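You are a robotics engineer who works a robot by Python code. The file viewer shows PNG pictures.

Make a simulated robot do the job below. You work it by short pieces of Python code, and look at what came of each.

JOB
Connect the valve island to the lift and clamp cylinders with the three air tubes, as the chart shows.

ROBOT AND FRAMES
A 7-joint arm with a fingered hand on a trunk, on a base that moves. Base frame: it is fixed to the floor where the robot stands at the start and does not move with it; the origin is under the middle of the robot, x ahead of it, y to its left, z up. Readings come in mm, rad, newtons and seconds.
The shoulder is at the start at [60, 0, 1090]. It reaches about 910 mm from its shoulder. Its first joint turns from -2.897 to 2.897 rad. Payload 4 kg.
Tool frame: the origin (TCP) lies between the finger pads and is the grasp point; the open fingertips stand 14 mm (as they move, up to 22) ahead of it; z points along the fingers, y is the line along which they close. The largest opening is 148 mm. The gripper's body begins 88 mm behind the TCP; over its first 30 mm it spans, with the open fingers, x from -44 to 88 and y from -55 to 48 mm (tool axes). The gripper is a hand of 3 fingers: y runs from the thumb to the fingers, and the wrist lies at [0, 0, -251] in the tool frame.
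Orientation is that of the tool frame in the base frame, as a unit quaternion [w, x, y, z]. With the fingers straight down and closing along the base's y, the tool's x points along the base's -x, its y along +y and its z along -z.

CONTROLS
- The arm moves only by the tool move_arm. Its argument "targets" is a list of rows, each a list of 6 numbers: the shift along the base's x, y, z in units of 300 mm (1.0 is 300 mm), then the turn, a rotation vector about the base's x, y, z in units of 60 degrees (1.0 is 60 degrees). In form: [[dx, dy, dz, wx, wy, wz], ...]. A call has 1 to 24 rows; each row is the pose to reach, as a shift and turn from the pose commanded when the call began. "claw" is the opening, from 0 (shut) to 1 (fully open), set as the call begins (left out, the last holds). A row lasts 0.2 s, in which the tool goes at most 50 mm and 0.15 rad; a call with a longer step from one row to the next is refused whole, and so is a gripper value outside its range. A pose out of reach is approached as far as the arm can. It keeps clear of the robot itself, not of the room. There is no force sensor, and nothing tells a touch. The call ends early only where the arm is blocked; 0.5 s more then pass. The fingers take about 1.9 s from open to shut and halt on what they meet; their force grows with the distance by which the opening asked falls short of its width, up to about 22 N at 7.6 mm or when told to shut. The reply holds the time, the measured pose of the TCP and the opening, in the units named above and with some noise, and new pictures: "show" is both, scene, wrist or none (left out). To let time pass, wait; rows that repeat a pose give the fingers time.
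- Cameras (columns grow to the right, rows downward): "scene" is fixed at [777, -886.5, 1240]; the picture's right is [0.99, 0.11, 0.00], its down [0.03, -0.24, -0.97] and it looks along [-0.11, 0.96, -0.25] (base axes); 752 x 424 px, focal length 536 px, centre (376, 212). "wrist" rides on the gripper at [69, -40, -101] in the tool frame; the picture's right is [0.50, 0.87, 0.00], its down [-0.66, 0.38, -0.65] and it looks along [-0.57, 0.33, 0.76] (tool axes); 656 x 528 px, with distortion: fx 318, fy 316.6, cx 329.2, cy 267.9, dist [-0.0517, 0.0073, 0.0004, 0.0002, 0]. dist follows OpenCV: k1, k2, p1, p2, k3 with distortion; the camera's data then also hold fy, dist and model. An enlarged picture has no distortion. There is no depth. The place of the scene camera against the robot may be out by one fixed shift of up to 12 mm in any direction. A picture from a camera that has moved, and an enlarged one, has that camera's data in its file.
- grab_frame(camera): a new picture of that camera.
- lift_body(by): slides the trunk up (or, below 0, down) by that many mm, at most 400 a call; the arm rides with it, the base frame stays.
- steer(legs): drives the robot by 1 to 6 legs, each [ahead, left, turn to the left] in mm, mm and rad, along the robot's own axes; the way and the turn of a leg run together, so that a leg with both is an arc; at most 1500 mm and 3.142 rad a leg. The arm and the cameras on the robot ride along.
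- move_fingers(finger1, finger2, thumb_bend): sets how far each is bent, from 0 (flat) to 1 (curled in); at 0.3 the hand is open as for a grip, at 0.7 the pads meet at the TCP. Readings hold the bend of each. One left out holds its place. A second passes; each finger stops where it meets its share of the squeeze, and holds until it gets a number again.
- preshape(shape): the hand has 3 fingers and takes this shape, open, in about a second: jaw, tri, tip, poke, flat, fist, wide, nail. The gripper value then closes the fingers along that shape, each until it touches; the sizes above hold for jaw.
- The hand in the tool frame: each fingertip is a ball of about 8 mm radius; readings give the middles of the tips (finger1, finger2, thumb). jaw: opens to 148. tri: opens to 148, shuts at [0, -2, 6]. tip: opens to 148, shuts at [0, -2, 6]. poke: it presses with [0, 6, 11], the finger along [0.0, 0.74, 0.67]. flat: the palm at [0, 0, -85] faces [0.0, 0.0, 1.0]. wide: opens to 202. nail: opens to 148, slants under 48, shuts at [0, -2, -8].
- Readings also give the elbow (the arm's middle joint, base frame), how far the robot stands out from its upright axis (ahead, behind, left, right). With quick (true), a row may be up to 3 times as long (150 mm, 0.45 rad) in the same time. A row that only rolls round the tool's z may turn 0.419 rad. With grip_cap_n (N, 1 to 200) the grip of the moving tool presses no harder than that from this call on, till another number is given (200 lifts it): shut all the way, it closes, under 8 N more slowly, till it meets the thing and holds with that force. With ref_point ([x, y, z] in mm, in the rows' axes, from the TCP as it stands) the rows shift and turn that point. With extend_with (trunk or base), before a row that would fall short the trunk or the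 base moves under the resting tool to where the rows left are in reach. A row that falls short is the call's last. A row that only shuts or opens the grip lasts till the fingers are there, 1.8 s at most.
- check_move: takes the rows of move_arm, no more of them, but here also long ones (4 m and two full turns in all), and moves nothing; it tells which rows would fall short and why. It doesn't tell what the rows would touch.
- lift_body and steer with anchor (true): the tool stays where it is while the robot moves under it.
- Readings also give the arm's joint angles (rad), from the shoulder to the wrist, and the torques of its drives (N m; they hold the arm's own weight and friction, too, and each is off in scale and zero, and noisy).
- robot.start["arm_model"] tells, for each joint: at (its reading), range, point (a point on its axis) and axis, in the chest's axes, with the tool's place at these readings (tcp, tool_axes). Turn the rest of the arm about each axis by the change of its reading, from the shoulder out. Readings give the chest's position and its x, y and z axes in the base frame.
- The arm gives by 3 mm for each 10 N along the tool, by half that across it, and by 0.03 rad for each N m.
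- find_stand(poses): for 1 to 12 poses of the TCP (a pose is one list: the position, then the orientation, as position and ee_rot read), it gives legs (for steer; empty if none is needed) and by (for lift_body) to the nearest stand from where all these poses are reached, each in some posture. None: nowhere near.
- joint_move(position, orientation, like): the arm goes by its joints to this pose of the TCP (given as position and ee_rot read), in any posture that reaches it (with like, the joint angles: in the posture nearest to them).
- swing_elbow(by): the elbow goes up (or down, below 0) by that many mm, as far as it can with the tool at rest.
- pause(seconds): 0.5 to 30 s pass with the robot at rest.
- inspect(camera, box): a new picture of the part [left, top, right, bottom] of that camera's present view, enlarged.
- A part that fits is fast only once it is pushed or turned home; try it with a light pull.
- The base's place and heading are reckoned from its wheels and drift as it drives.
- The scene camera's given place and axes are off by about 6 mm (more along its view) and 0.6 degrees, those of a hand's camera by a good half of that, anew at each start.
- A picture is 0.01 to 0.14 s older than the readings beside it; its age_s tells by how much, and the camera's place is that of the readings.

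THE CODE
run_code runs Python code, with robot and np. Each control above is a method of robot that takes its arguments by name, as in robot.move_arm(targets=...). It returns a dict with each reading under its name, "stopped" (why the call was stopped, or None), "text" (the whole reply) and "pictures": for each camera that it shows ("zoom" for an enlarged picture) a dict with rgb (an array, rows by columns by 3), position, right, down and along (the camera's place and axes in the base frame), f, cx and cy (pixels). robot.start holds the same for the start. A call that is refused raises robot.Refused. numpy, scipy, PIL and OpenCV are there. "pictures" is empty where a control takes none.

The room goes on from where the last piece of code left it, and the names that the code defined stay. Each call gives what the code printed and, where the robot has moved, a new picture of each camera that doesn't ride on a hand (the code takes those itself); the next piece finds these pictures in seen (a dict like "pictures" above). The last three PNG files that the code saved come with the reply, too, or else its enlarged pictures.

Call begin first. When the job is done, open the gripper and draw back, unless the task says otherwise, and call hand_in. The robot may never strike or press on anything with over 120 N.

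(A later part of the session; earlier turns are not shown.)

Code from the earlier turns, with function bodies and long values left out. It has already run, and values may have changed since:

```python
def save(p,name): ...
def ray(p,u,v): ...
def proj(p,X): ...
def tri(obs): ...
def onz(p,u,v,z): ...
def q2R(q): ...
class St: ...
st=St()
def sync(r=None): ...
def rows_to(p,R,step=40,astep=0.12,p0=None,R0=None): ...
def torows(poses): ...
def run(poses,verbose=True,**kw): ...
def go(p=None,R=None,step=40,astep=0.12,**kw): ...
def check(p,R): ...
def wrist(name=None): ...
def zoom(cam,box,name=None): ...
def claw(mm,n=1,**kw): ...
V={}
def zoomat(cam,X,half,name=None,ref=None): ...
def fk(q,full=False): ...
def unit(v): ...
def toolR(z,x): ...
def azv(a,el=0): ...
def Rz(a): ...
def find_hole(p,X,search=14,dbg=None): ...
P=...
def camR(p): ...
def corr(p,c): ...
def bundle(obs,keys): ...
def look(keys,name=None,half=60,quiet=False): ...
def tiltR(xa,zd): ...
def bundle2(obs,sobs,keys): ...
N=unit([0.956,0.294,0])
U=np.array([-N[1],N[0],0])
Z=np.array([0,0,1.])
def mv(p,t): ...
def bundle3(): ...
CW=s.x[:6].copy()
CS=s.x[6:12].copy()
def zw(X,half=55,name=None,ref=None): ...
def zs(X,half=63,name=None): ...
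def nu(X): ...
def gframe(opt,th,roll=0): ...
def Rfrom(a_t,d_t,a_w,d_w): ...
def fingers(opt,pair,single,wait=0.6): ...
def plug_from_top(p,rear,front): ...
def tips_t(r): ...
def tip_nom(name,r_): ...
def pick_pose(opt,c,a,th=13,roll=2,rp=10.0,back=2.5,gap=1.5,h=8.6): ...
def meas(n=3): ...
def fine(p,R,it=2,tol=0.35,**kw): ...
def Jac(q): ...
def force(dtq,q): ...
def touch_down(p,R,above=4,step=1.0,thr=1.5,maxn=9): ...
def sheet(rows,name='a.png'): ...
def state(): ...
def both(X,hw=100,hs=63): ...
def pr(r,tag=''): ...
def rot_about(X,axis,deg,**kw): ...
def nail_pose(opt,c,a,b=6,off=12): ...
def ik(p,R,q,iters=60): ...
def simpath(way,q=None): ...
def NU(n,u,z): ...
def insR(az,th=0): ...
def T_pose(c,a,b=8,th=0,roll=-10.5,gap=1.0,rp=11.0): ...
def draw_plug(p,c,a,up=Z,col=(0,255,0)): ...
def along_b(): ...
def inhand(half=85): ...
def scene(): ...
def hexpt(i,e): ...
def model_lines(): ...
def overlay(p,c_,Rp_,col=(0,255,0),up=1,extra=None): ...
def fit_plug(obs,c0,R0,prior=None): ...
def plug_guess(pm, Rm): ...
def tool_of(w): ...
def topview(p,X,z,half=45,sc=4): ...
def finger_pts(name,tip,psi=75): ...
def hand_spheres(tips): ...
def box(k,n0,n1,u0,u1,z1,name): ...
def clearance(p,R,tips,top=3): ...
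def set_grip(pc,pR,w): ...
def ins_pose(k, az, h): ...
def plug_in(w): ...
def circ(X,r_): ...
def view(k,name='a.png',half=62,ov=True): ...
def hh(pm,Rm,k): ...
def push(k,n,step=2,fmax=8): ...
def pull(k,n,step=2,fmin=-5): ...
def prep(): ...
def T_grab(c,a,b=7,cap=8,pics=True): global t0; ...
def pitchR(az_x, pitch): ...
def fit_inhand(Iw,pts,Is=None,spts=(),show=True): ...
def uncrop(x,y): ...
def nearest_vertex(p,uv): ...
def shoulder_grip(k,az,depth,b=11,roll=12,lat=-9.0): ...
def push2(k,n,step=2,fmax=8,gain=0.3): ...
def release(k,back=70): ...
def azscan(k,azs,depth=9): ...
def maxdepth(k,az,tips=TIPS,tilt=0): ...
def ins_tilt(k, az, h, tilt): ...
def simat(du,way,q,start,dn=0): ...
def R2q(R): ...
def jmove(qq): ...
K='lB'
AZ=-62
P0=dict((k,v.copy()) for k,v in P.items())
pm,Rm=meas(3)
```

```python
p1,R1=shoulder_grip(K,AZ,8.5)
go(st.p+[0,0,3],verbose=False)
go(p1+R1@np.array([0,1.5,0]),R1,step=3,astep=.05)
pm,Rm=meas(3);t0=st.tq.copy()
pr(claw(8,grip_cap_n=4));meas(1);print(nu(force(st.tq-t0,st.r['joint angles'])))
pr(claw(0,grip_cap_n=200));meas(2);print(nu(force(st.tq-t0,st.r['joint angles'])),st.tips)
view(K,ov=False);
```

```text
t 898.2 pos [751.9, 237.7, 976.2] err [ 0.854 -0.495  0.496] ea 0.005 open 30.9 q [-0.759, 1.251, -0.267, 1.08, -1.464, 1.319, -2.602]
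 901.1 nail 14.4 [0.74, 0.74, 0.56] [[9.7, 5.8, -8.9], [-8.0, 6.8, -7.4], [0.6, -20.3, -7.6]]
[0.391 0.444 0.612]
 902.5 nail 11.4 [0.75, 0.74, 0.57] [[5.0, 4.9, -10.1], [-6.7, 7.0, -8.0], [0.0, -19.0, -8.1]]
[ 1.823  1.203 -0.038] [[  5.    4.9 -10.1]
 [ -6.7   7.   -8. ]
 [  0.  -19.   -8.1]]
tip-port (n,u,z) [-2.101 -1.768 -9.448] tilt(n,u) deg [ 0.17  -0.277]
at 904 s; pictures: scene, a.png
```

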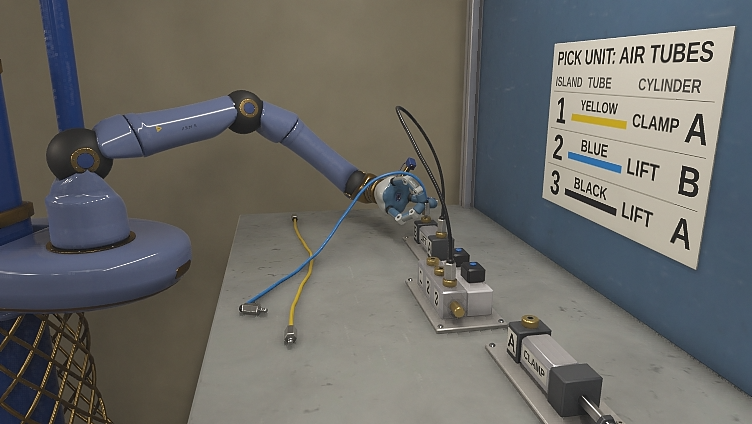

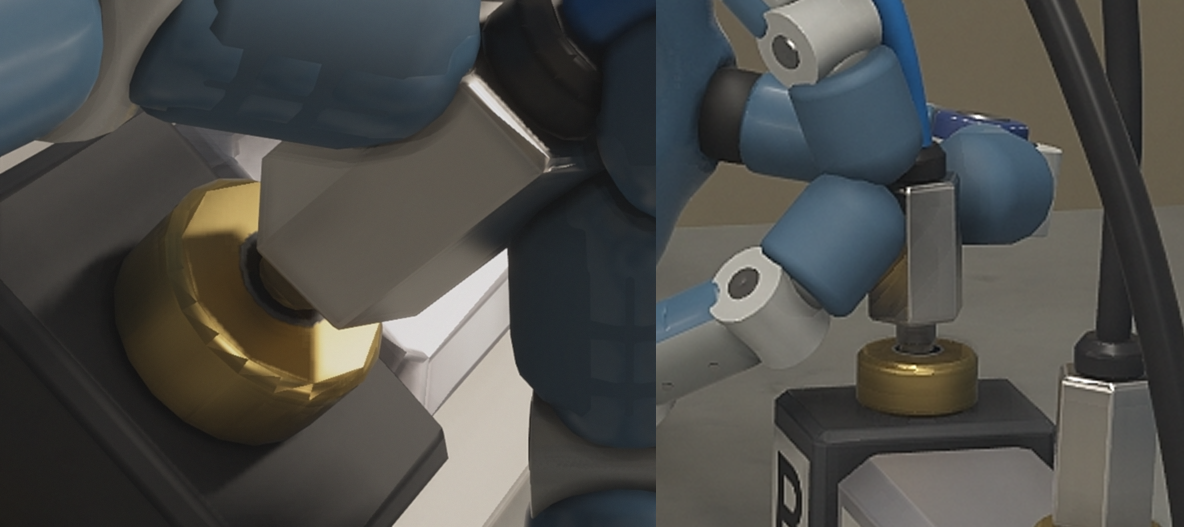

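```python
push2(K,9,2,22)
view(K,ov=False);
```

```text
cmd h -10.2 meas [ 0.1 -0.5 -9.5] F [1.6 0.9 3.1] [[5.0, 4.9, -10.1], [-6.2, 6.8, -8.5], [0.0, -19.0, -8.1]]
cmd h -12.2 meas [-0.5  0.5 -9.8] F [2.  1.1 6. ] [[5.0, 4.9, -10.1], [-6.2, 6.8, -8.5], [0.0, -19.0, -8.1]]
cmd h -14.2 meas [  1.1   1.5 -11.7] F [2.5 1.3 8.3] [[6.7, 4.4, -9.8], [-4.8, 7.2, -8.7], [0.0, -19.0, -8.1]]
cmd h -16.2 meas [  2.2   0.9 -11.6] F [ 2.5  1.2 10.5] [[6.7, 4.4, -9.8], [-4.8, 7.2, -8.7], [0.0, -19.0, -8.1]]
cmd h -18.2 meas [  3.6   1.2 -12.8] F [ 2.   0.8 13.5] [[6.7, 4.4, -9.8], [-3.6, 7.4, -9.5], [0.0, -19.0, -8.1]]
cmd h -20.2 meas [  3.    1.4 -13.5] F [ 1.6  0.8 15.8] [[6.7, 4.4, -9.8], [-4.3, 7.8, -8.9], [0.0, -19.0, -8.1]]
cmd h -22.2 meas [  2.7   0.8 -15.8] F [ 0.4  0.5 13. ] [[6.8, 5.2, -9.6], [-4.3, 7.8, -8.9], [-0.4, -17.7, -7.6]]
cmd h -24.2 meas [  2.6   0.8 -16.3] F [ 0.8 -0.6 15.9] [[7.5, 4.5, -9.5], [-4.3, 7.8, -8.9], [-0.4, -17.7, -7.6]]
cmd h -26.2 meas [  2.2   0.2 -18.1] F [ 1.2  0.6 19.4] [[7.9, 5.4, -8.9], [-3.7, 8.4, -9.1], [-0.4, -17.7, -7.6]]
tip-port (n,u,z) [  3.109  -0.518 -18.458] tilt(n,u) deg [ 0.87  -0.248]
at 917 s; pictures: scene, a.png
```

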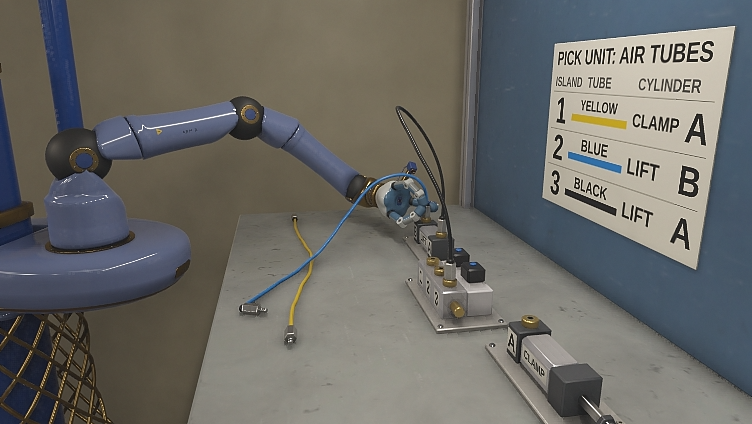

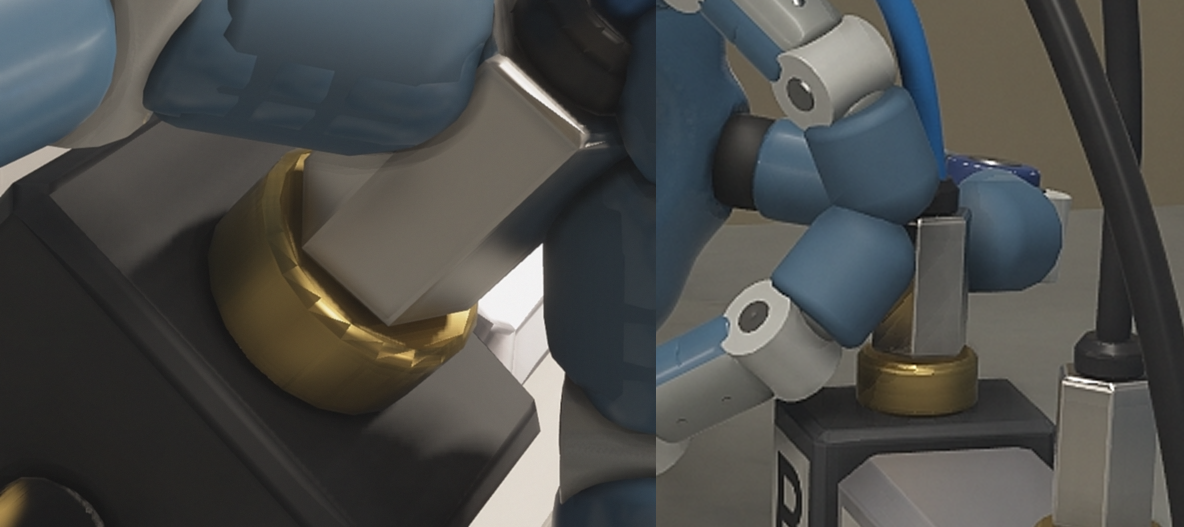

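```python
go(st.p+[0,0,10]-N*1.5,step=4,verbose=False)
pull(K,6,2,-4)
view(K,ov=False);
```

```text
cmd h -14.2 meas [  2.    1.2 -14.4] F [ -1.5  -1.5 -10.7]
tip-port (n,u,z) [  2.296   2.046 -15.559] tilt(n,u) deg [-0.003 -0.33 ]
at 920 s; pictures: scene, a.png
```

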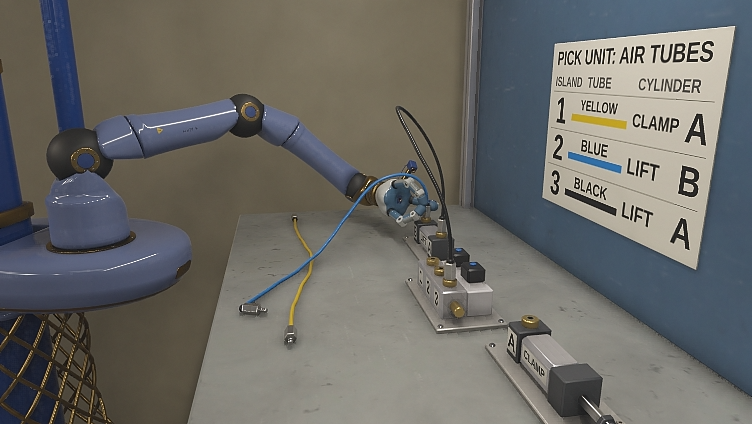

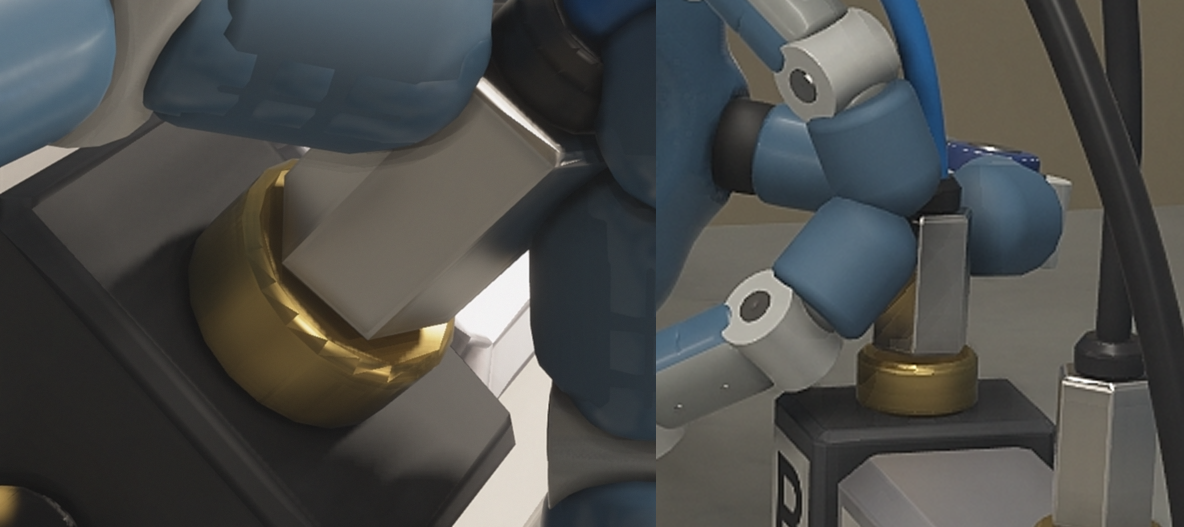

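```python
go(st.p-[0,0,2],verbose=False)
release(K)
z=zs(P0[K]+Z*15);w=wrist();sheet([[w['rgb'],z['rgb']]])
```

```text
921.5 nail 8.5 [0.74, 0.74, 0.58] [[6.5, 4.6, -8.1], [-5.4, 8.2, -6.8], [0.7, -19.0, -7.2]]
 923.1 nail 25.1 [0.68, 0.69, 0.56] [[18.2, 9.2, -7.9], [-17.7, 9.8, -7.6], [0.1, -20.3, -9.1]]
[(1.4, 'caplB', 'finger2.1'), (5.0, 'portlB', 'finger2.0'), (6.4, 'barrelL', 'finger2.1')]
 924.7 fingers 25.4 [0.7, 0.69, 0.53] [[16.5, 10.6, -8.0], [-17.7, 9.8, -7.6], [-0.1, -27.4, -6.1]]
 925.2 fingers 26.0 [0.7, 0.69, 0.53] [[16.5, 10.6, -8.0], [-17.7, 9.8, -7.6], [-0.3, -28.0, -5.7]]
at 928 s; pictures: scene, a.png
```

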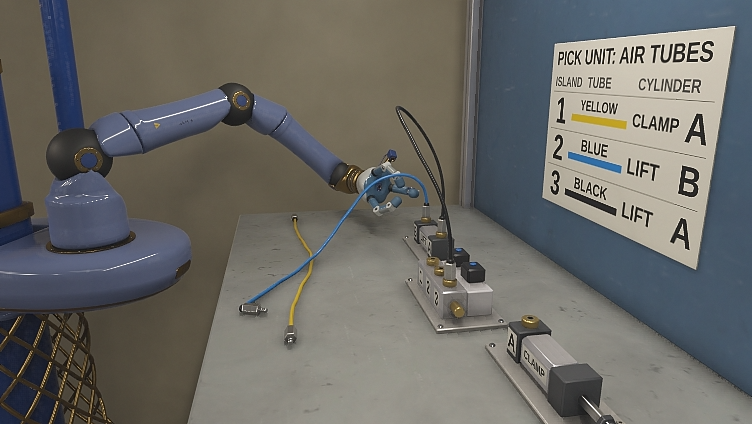

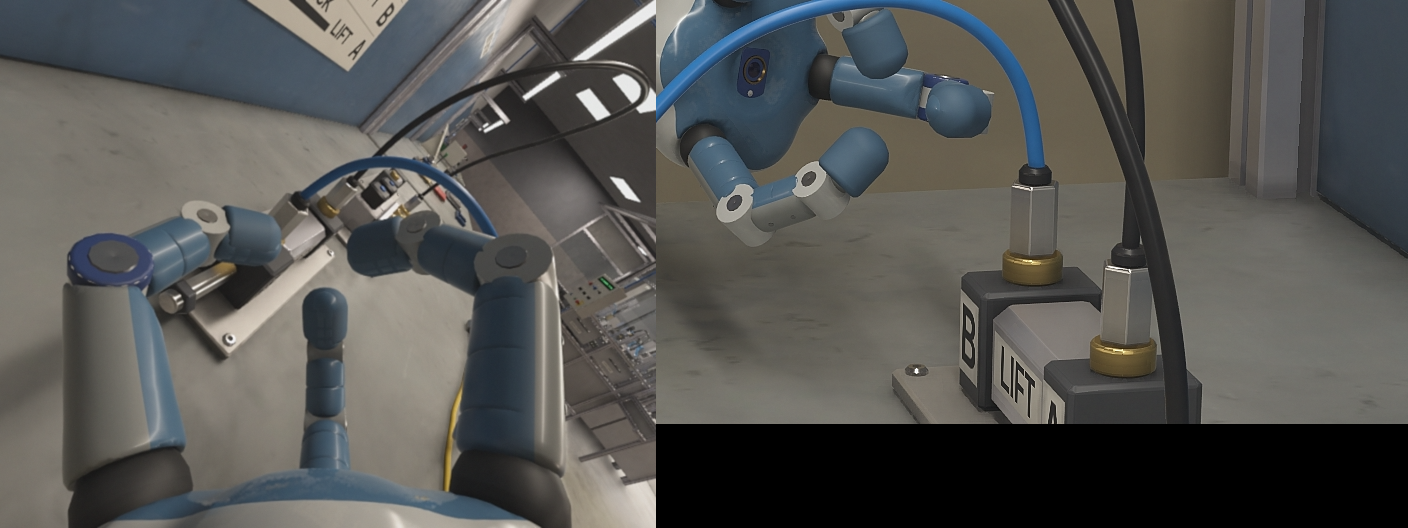

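```python
P[K]=P0[K].copy()
print(nu(st.p))
go(NU(700,130,1050),insR(-64,15),step=20,astep=0.08)
go(NU(560,170,1130),insR(-70,55),step=25,astep=0.1)
s=corr(scene(),CS);cN=onz(s,254,309,888);print(cN,nu(cN))
z=zs(cN+U*20,63);sheet([[z['rgb'],wrist()['rgb']]])
```

```text
[756.28   69.823 986.62 ]
t 929.5 pos [629.5, 330.1, 1049.6] err [-1.363  0.081 -0.4  ] ea 0.007 open 25.6 q [-0.939, 0.911, -0.122, 1.267, -1.215, 1.461, -2.553]
t 932.0 pos [485.9, 327.0, 1129.3] err [ 0.61  -0.099 -0.7  ] ea 0.005 open 25.6 q [-0.799, 0.391, 0.115, 1.457, -0.635, 1.499, -2.766]
[ 486.195 -122.236  888.   ] [ 428.785 -259.75   888.   ]
at 932 s; pictures: scene, a.png
```

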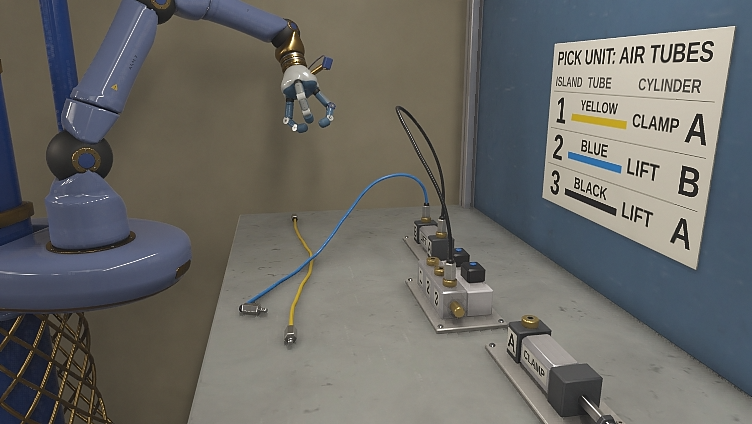

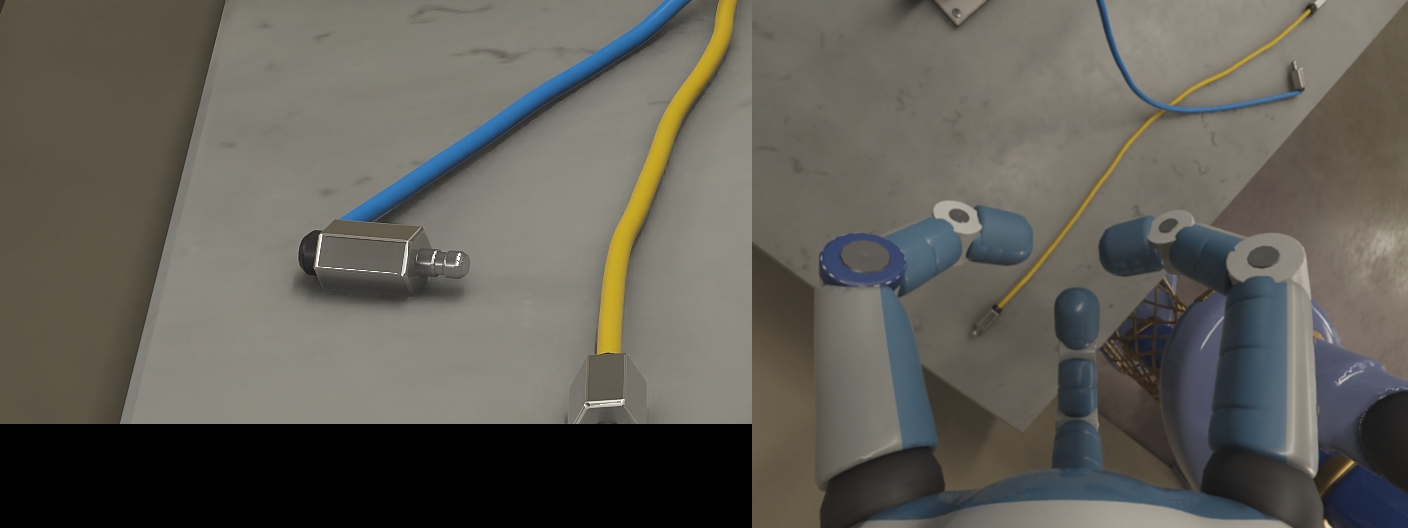

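```python
go(NU(450,150,1130),tiltR(280,-Z),step=25,astep=0.1)
r=robot.steer(legs=[[52,-172,0]]);sync();sync()
print(nu(st.p),st.r['chest position'],nu(np.array(st.r['chest position'])),st.r['robot x, y, heading'],st.r['joint angles'])
ch0=st.r['chest position']
q_=simpath([(NU(430,-150,1100),tiltR(220,-Z)),(cN+[0,0,150],tiltR(165,-Z)),(cN+[0,0,5],tiltR(165,-Z)),(cN+[0,0,60],tiltR(150,-Z)),(cN+[0,0,100],tiltR(90,-Z)),(NU(500,-280,1020),pitchR(45,30)),(NU(600,-290,1030),pitchR(10,60)),(P['2']+[0,0,85],insR(-45)),(P['2']+[0,0,25],insR(-45))])
```

```text
t 934.0 pos [386.4, 276.1, 1130.4] err [0.372 0.451 0.4  ] ea 0.006 open 25.6 q [-0.559, -0.002, 0.058, 1.826, -0.002, 1.312, -2.698]
[ 450.242  -28.401 1130.   ] [84.3, -101.4, 1089.8] [  50.77 -121.7  1089.8 ] [84.3, -99.6, 0.007] [-0.559, 0.0, 0.058, 1.824, -0.002, 1.314, -2.698]
[ 455.  -17. 1100.] [-0.38 -0.09 -0.1   2.01 -0.01  1.22 -1.99] err 0.0 elbow [ 151. -103. 1428.]
[ 486. -122. 1038.] [-0.19  0.03 -0.26  2.08  0.01  1.03 -1.38] err 0.0 elbow [ 191. -102. 1425.]
[ 486. -122.  893.] [-0.15  0.33 -0.23  2.26  0.14  0.56 -1.5 ] err 0.0 elbow [ 285.  -89. 1398.]
[ 486. -122.  948.] [-0.23  0.2  -0.32  2.22  0.09  0.74 -1.19] err 0.0 elbow [ 244.  -90. 1413.]
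[ 486. -122.  988.] [-0.37  0.12 -0.45  2.17  0.07  0.87 -0.13] err 0.0 elbow [ 218.  -90. 1420.]
[ 560. -121. 1020.] [-0.16  0.13 -0.51  2.16  0.8   0.79 -0.11] err 0.0 elbow [ 222. -107. 1419.]
[ 659. -101. 1030.] [-0.28  0.22 -0.43  2.39  2.54  0.59 -1.13] err 0.4 elbow [ 250.  -87. 1411.]
[ 784.  -62. 1029.] [-1.28  1.79 -1.57  1.87  2.8   0.11  0.55] err 0.3 elbow [ 273.  203. 1018.]
[784. -62. 969.] [-1.29  1.93 -1.52  1.82  2.77  0.06  0.74] err 0.0 elbow [266. 190. 969.]
at 937 s; pictures: scene
```

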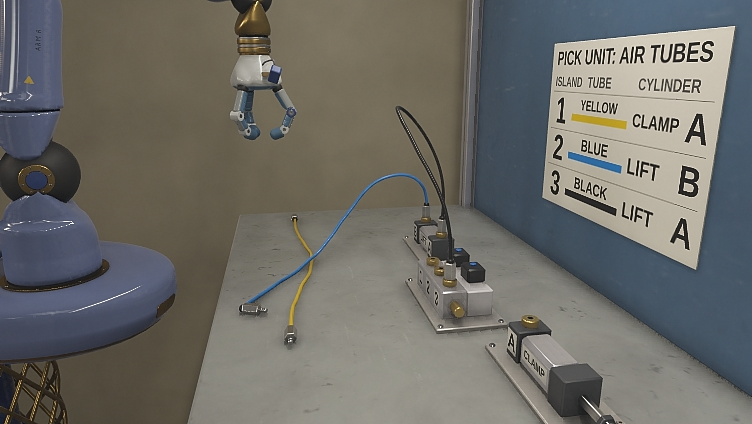

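```python
rng=np.random.default_rng(0)
pf,Rf=P['2']+[0,0,85],insR(-45)
for seed in [[-.3,.5,-.3,2,1.2,-.8,1],[-.3,.5,0,2,1.5,-.8,.5],[-.3,.5,0,2,-2,.8,-2],[-.3,.5,-.3,2,-2,.8,2.9],[-0.9,.6,-.6,2,1,-.8,1],[-0.3,.6,.4,2,1,-.8,1]]:
    qq,e=ik(pf,Rf,seed,200);print(qq.round(2),round(e,1),(fk(qq,True)[2][3]+ch0).round())
sp,sR=st.p,st.R
q1,e=ik(cN+[0,0,100],tiltR(90,-Z),[-0.37,0.12,-0.45,2.17,0.07,0.87,-0.13])
st.p,st.R=cN+[0,0,100],tiltR(90,-Z)
for way in ([(NU(500,-280,1020),pitchR(20,15)),(NU(560,-290,1030),pitchR(-8,35)),(NU(620,-290,1030),pitchR(-15,60)),(pf,Rf)],
            [(NU(500,-280,1020),pitchR(20,15)),(NU(560,-290,1030),pitchR(-2,35)),(NU(620,-290,1030),pitchR(-8,65)),(pf,Rf)],
            [(NU(500,-280,1020),pitchR(20,15)),(NU(560,-290,1030),pitchR(-5,35)),(NU(640,-290,1030),pitchR(-5,85)),(pf,Rf)]):
    simpath(way,q1);print()
st.p,st.R=sp,sR
```

```text
[-0.51  0.8  -0.19  1.87  0.96 -1.17  1.28] 0.2 [ 381.   24. 1298.]
[-0.44  0.8  -0.1   1.87  0.93 -1.22  1.24] 0.0 [ 387.    8. 1299.]
[-0.47  0.8  -0.14  1.87 -2.2   1.2  -1.88] 0.1 [ 384.   15. 1299.]
[ 0.59  1.59  1.42  1.94 -2.86  1.8   3.  ] 160.1 [ 444. -258. 1079.]
[-0.72  0.85 -0.45  1.87  1.03 -1.03  1.38] 0.0 [ 363.   67. 1286.]
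[-0.32  0.79  0.05  1.87  0.89 -1.28  1.18] 0.0 [ 396.  -16. 1300.]
[ 560. -121. 1020.] [-0.41  0.13 -0.57  2.08  0.29  0.74  0.89] err 0.0 elbow [ 220.  -90. 1420.]
[ 621. -113. 1030.] [-0.7   0.12 -0.71  2.2  -0.05  0.25  1.77] err 0.3 elbow [ 211.  -76. 1421.]
[ 678.  -95. 1030.] [-1.22  0.59 -1.22  2.3  -0.05 -0.35  2.25] err 0.2 elbow [ 244.   72. 1363.]
[ 784.  -62. 1029.] [-1.27  1.6  -1.42  1.87  0.9  -0.18  2.31] err 0.2 elbow [ 279.  209. 1076.]

[ 560. -121. 1020.] [-0.41  0.13 -0.57  2.08  0.29  0.74  0.89] err 0.0 elbow [ 220.  -90. 1420.]
[ 621. -113. 1030.] [-0.55  0.11 -0.6   2.21  0.23  0.24  1.37] err 0.1 elbow [ 211.  -85. 1422.]
[ 678.  -95. 1030.] [-0.5   0.3  -0.42  2.38  0.29 -0.63  1.55] err 0.2 elbow [ 266.  -51. 1402.]
[ 784.  -62. 1029.] [-0.69  0.85 -0.43  1.87  1.02 -1.05  1.37] err 0.0 elbow [ 365.   63. 1288.]

[ 560. -121. 1020.] [-0.41  0.13 -0.57  2.08  0.29  0.74  0.89] err 0.0 elbow [ 220.  -90. 1420.]
[ 621. -113. 1030.] [-0.62  0.11 -0.65  2.2   0.08  0.24  1.58] err 0.2 elbow [ 211.  -81. 1421.]
[ 697.  -89. 1030.] [-0.65  0.63 -0.59  2.4   0.21 -1.21  1.85] err 0.1 elbow [ 334.   17. 1345.]
[ 784.  -62. 1029.] [-0.79  0.88 -0.55  1.87  1.05 -0.98  1.41] err 0.1 elbow [ 356.   83. 1279.]
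at 937 s; pictures: none, as the robot has not moved
```

```python
go(NU(430,-150,1100),tiltR(220,-Z),step=25,astep=0.12);go(cN+[0,0,150],tiltR(165,-Z),step=25,astep=0.12)
prep()
fine(cN+[0,0,70]+azv(165)*12,tiltR(165,-Z),step=20)
w=corr(wrist(),CW);V['y1']=zw(cN,60,None,w);sheet([[w['rgb'],V['y1']['rgb']]])
```

```text
t 938.9 pos [455.2, -16.2, 1100.3] err [0.105 0.777 0.3  ] ea 0.005 open 25.6 q [-0.36, -0.093, -0.087, 2.014, -0.005, 1.218, -1.993]
t 940.9 pos [484.5, -122.0, 1037.9] err [-1.695  0.236 -0.1  ] ea 0.004 open 25.6 q [-0.171, 0.026, -0.234, 2.087, 0.005, 1.028, -1.37]
 945.5 nail 8.9 [0.74, 0.74, 0.6] [[8.0, 4.1, -8.4], [-8.2, 4.7, -8.6], [-0.8, -12.4, -8.3]]
 949.2 fingers 28.9 [0.73, 0.73, 0.44] [[11.1, 5.3, -9.6], [-9.8, 6.0, -7.6], [0.4, -35.1, -4.9]]
fine [ 474.9 -118.8  958.7] err [0.296 0.33  0.7  ] rot err [-0.227  0.03  -0.061] q [-0.162, 0.136, -0.22, 2.248, 0.038, 0.759, -1.391]
at 955 s; pictures: scene, a.png
```

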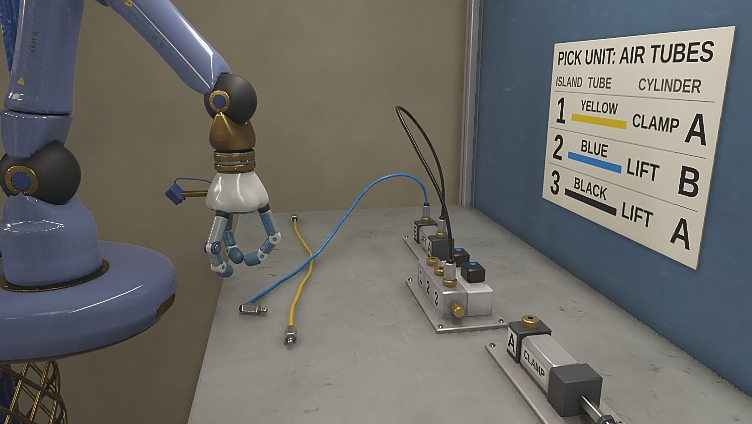

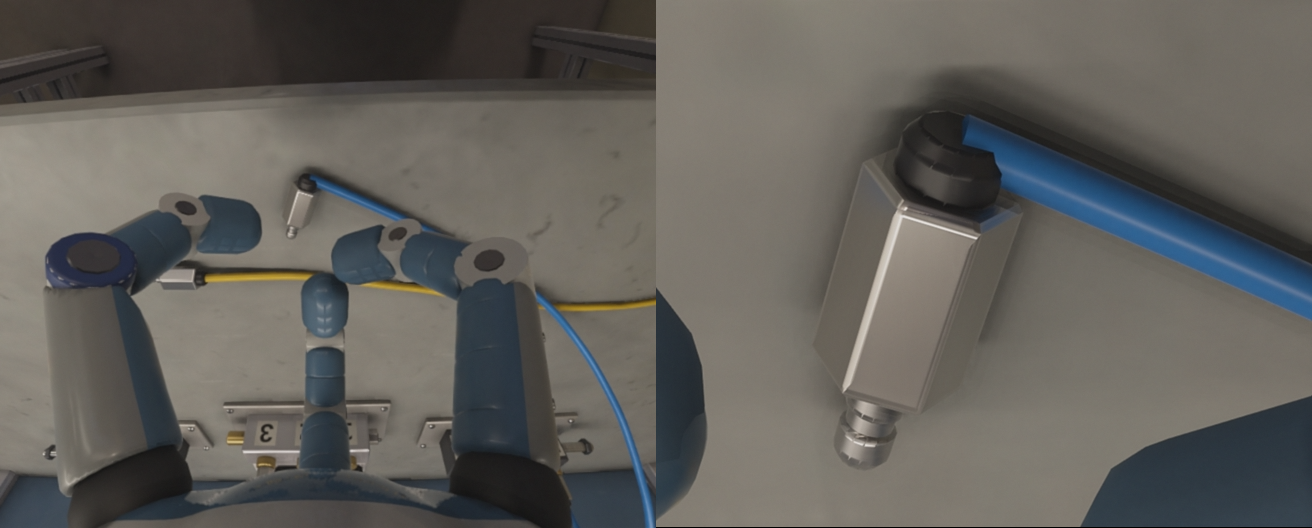

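```python
c,a=plug_from_top(V['y1'],[(247,203),(323,232)],[(189,391),(263,411)])
t1=onz(V['y1'],320,131,888);t2=onz(V['y1'],650,287,884);print('tube from',t1,'az',np.degrees(np.arctan2(*(t2-t1)[[1,0]])),nu(c),(t1-c)@a)
ye=[onz(w,*uv,883) for uv in [(210,279),(270,275),(400,286),(470,295)]];print([nu(y).round() for y in ye],nu(onz(w,180,279,888)))
print('edge',[nu(onz(w,*uv,880)).round() for uv in [(100,120),(330,100),(600,97)]])
go(st.p+[0,0,30]);r=robot.preshape(shape='poke');meas(2);print(st.tips,st.r['bend'])
z=zs(st.p+[0,0,20],120);sheet([[wrist()['rgb'],z['rgb']]])
```

```text
plug c [ 489.905 -129.747  888.   ] az -3.9 len 24.7 w 8.7 8.9
tube from [ 470.719 -126.982  888.   ] az 75.79309520016469 [ 430.124 -268.02   888.   ] -19.33105722059122
[array([ 496., -346.,  883.]), array([ 493., -298.,  883.]), array([ 509., -198.,  883.]), array([ 521., -139.,  883.])] [ 490.326 -365.91   888.   ]
edge [array([ 377., -376.,  880.]), array([ 373., -248.,  880.]), array([ 374., -103.,  880.])]
t 955.3 pos [475.4, -118.8, 987.2] err [ 0.35  -0.502 -0.6  ] ea 0.005 open 28.9 q [-0.166, 0.075, -0.22, 2.211, 0.017, 0.855, -1.372]
[[ 15.8   9.  -31.9]
 [-16.9  10.6 -31.4]
 [  0.4   0.    6. ]] [0.78, 0.78, 0.92]
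at 958 s; pictures: scene, a.png
```

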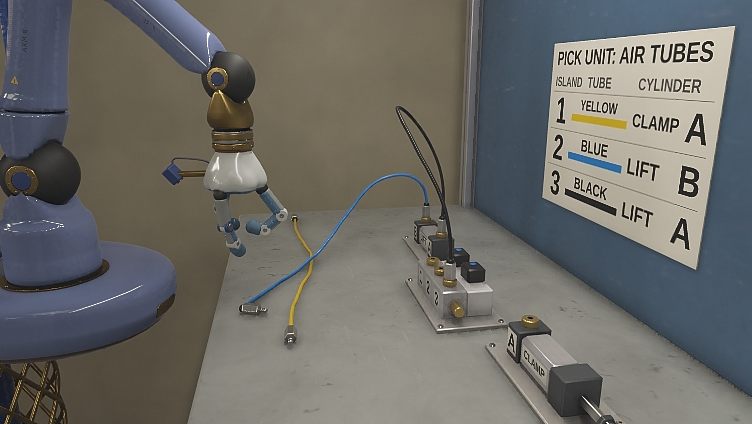

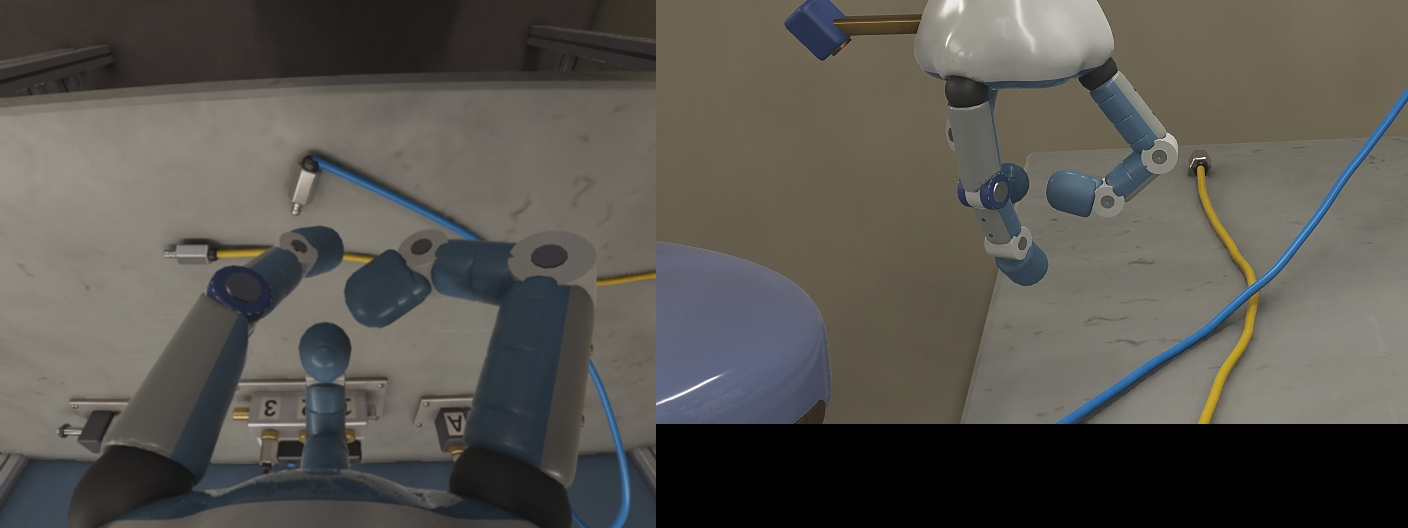

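```python
Rk=tiltR(250,-Z);J0=t1.copy()
def pk(az,rho=34,z=897.): p=J0+azv(az)*rho;p[2]=z;return p
simpath([(pk(42,37,960),Rk),(pk(42,37),Rk)])
go(pk(42,37,960),Rk,step=20,astep=0.12);fine(pk(42,37,915),Rk,step=15,it=1)
L=[both(c)]
fine(pk(42,37),Rk,step=6,it=1);L.append(both(c));sheet(L)
```

```text
[ 498. -102.  960.] [-0.03  0.19 -0.03  2.17  0.01  0.79 -2.8 ] err 0.0 elbow [ 244. -100. 1414.]
[ 498. -102.  897.] [ 0.01  0.33  0.    2.22 -0.    0.59 -2.79] err 0.0 elbow [ 288. -102. 1396.]
t 960.9 pos [498.2, -101.9, 960.2] err [-0.015  0.325  0.2  ] ea 0.003 open 0.0 q [-0.044, 0.19, -0.047, 2.166, 0.014, 0.789, -2.806]
fine [ 498.1 -103.5  915.1] err [-0.115 -1.275  0.1  ] rot err [ 0.028  0.16  -0.044] q [-0.033, 0.286, -0.038, 2.21, 0.019, 0.649, -2.81]
fine [ 498.1 -102.   897.9] err [-0.115  0.225  0.9  ] rot err [ 0.061  0.113 -0.11 ] q [-0.07, 0.328, -0.08, 2.224, 0.049, 0.593, -2.836]
at 968 s; pictures: scene, a.png
```

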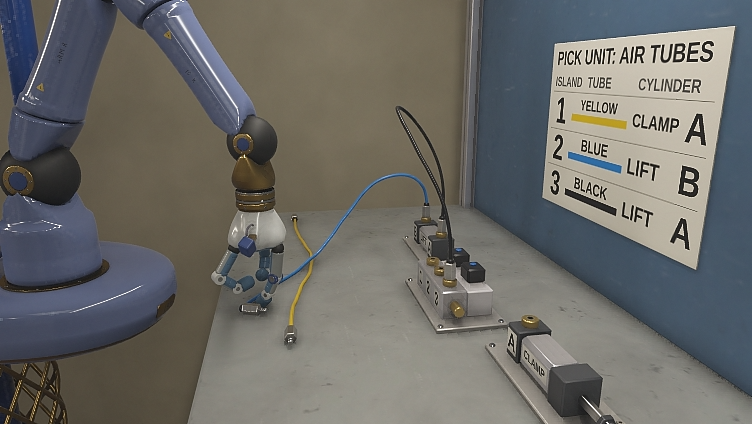

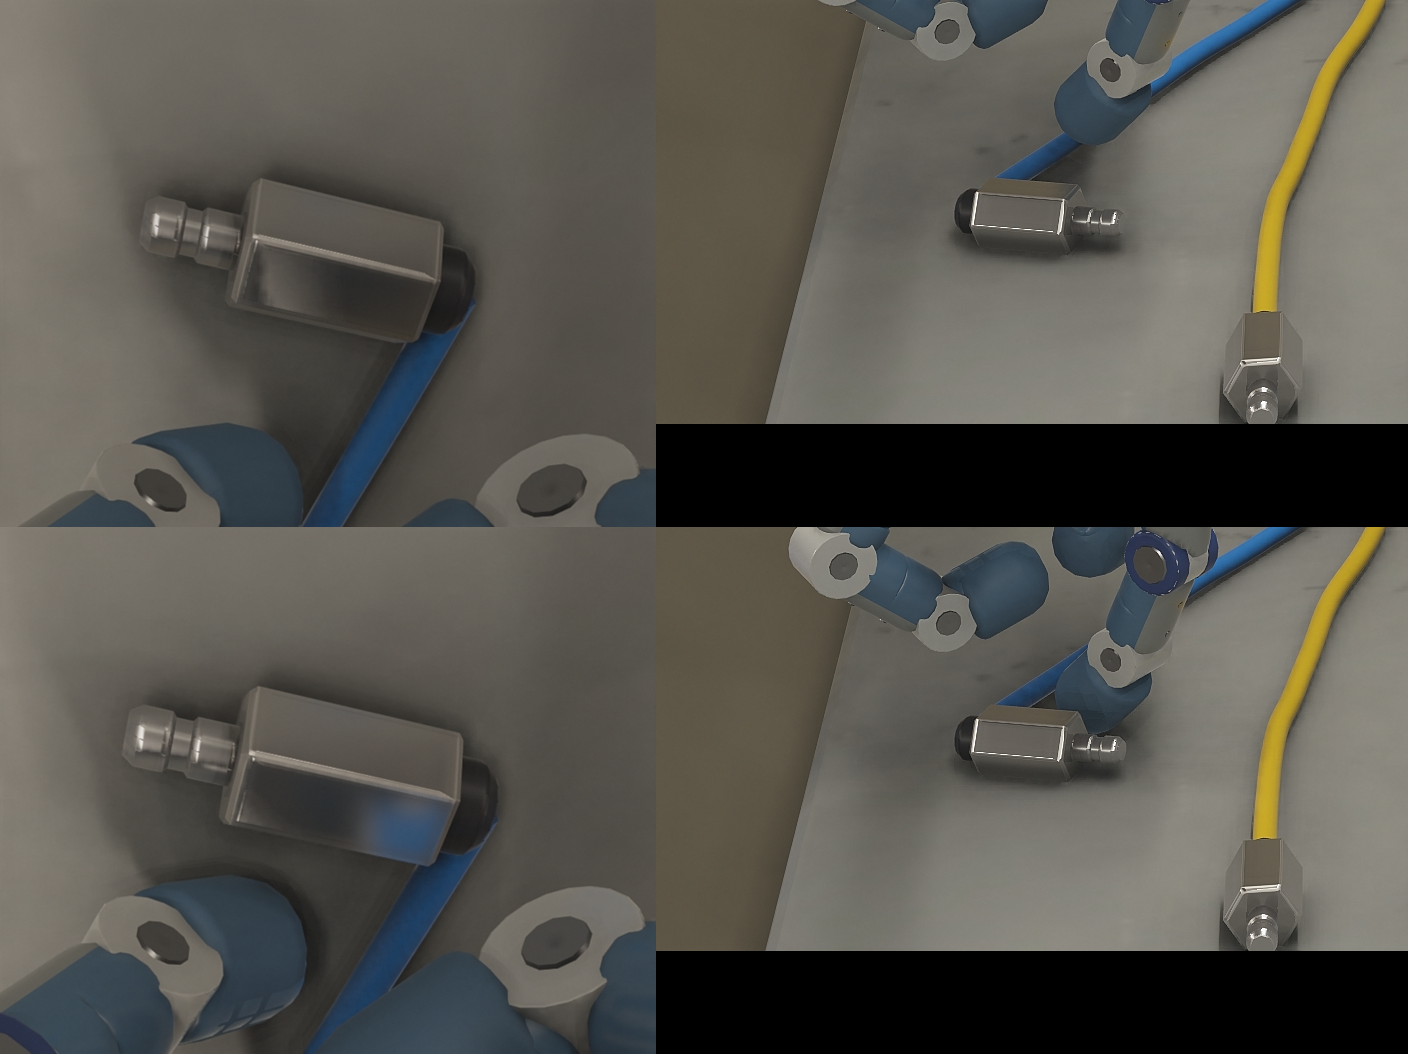

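```python
L=[]
off=st.p-pk(42,37)
for azs in ([35,28,20,12,5],[-2,-10,-17,-25]):
    for az in azs: go(pk(az,35)+off,verbose=False)
    L.append(both(c-U*10-N*8))
sheet(L)
```

```text
at 973 s; pictures: scene, a.png
```

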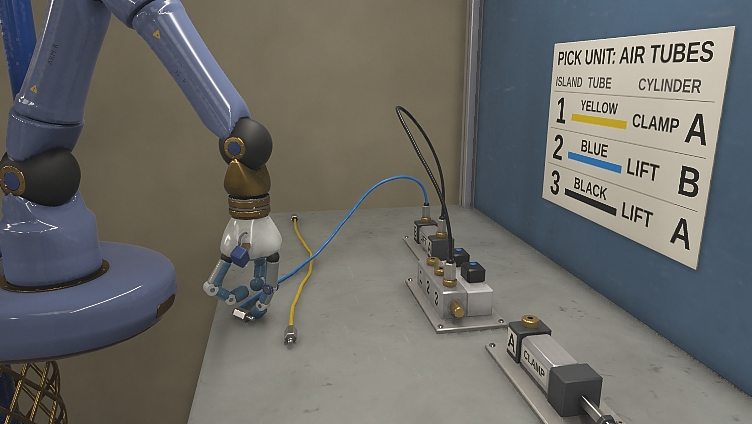

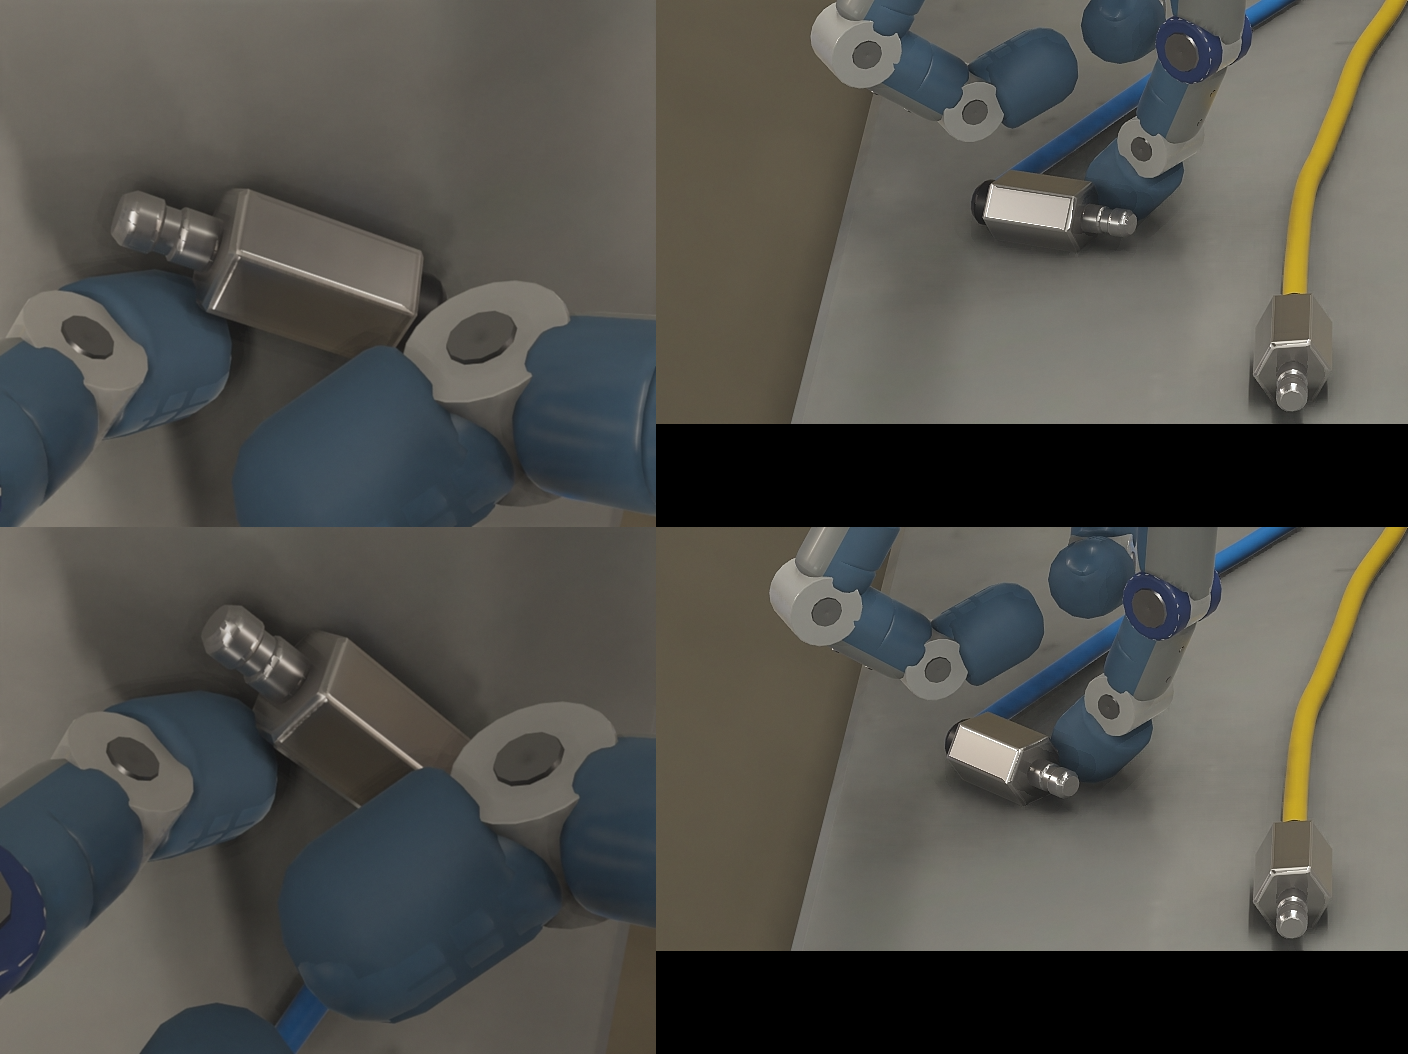

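```python
w=corr(wrist(),CW);zA=zw(c-U*18-N*12,70,None,w);zB=zs(c-U*18-N*12)
sheet([[zA['rgb'],zB['rgb']]]);print(nu(st.p),nu(J0))
```

```text
[ 437.975 -282.997  897.68 ] [ 412.598 -259.738  888.   ]
at 973 s; pictures: a.png
```

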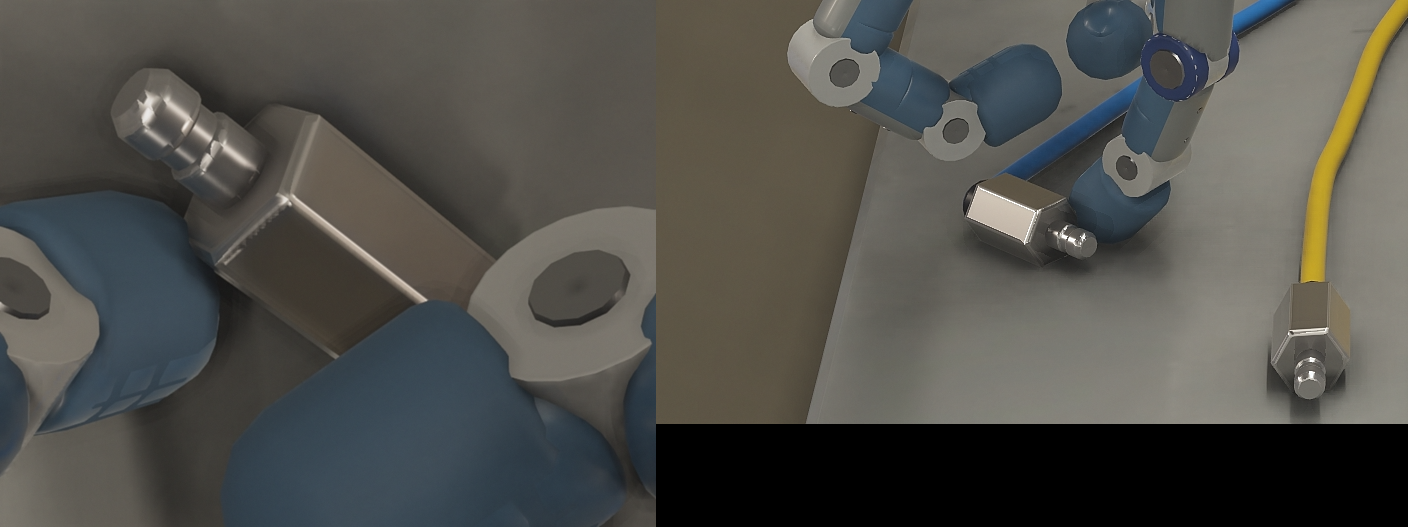

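```python
c2,a2=plug_from_top(zB,[(978-656,184),(1006-656,174)],[(1038-656,212),(1066-656,199)])
print(nu(c2),nu(c2-a2*19),nu(c2+a2*26))
print(nu(onz(zA,318,115,896)),nu(onz(zA,291,200,896)),nu(onz(zA,135,100,888)), 'scene same',nu(onz(zB,1038-656,212,896)),nu(onz(zB,1066-656,199,896)))
print('edge',nu(onz(zB,857-656,200,880)),nu(onz(zB,880-656,200,880)))
```

```text
plug c [ 483.462 -154.501  888.   ] az -32.6 len 24.8 w 8.4 9.3
[ 416.689 -289.787  888.   ] [ 404.389 -275.305  888.   ] [ 433.52  -309.603  888.   ]
[ 418.643 -307.314  896.   ] [ 421.349 -299.363  896.   ] [ 433.866 -306.07   888.   ] scene same [ 421.399 -302.313  896.   ] [ 428.015 -295.742  896.   ]
edge [ 370.764 -251.513  880.   ] [ 376.793 -252.582  880.   ]
at 973 s; pictures: none, as the robot has not moved
```

```python
go(st.p+N*5+U*3,verbose=False);go(st.p+[0,0,40],step=10,verbose=False)
Rk=tiltR(125,-Z)
ps=NU(393.5,-298,897.5)
simpath([(ps+[0,0,45],tiltR(190,-Z)),(ps+[0,0,45],Rk),(ps,Rk)])
go(ps+[0,0,45],tiltR(190,-Z),step=15,astep=0.12);go(ps+[0,0,45],Rk,step=15,astep=0.12)
fine(ps+[0,0,20],Rk,step=10,it=1);L=[both(c2)]
fine(ps,Rk,step=6,it=1);L.append(both(c2));sheet(L)
```

```text
[ 464. -169.  942.] [ 0.1   0.16 -0.11  2.28  0.03  0.7  -1.98] err 0.0 elbow [ 233. -115. 1416.]
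[ 464. -169.  942.] [-0.02  0.16 -0.25  2.28  0.06  0.7  -0.88] err 0.0 elbow [ 234. -108. 1416.]
[ 464. -169.  898.] [-0.    0.28 -0.23  2.32  0.12  0.56 -0.93] err 0.0 elbow [ 271. -110. 1404.]
t 977.4 pos [463.4, -169.1, 942.8] err [-0.312  0.068  0.3  ] ea 0.006 open 0.0 q [0.066, 0.154, -0.152, 2.286, 0.038, 0.7, -1.988]
t 979.9 pos [463.7, -168.9, 942.3] err [-0.012  0.268 -0.2  ] ea 0.001 open 0.0 q [-0.047, 0.161, -0.274, 2.285, 0.07, 0.702, -0.888]
fine [ 463.2 -169.7  917.7] err [-0.512 -0.532  0.2  ] rot err [0.    0.    0.076] q [-0.033, 0.223, -0.262, 2.307, 0.101, 0.62, -0.918]
fine [ 463.1 -169.6  897. ] err [-0.612 -0.432 -0.5  ] rot err [0.    0.    0.076] q [-0.016, 0.276, -0.246, 2.321, 0.129, 0.555, -0.944]
at 987 s; pictures: scene, a.png
```

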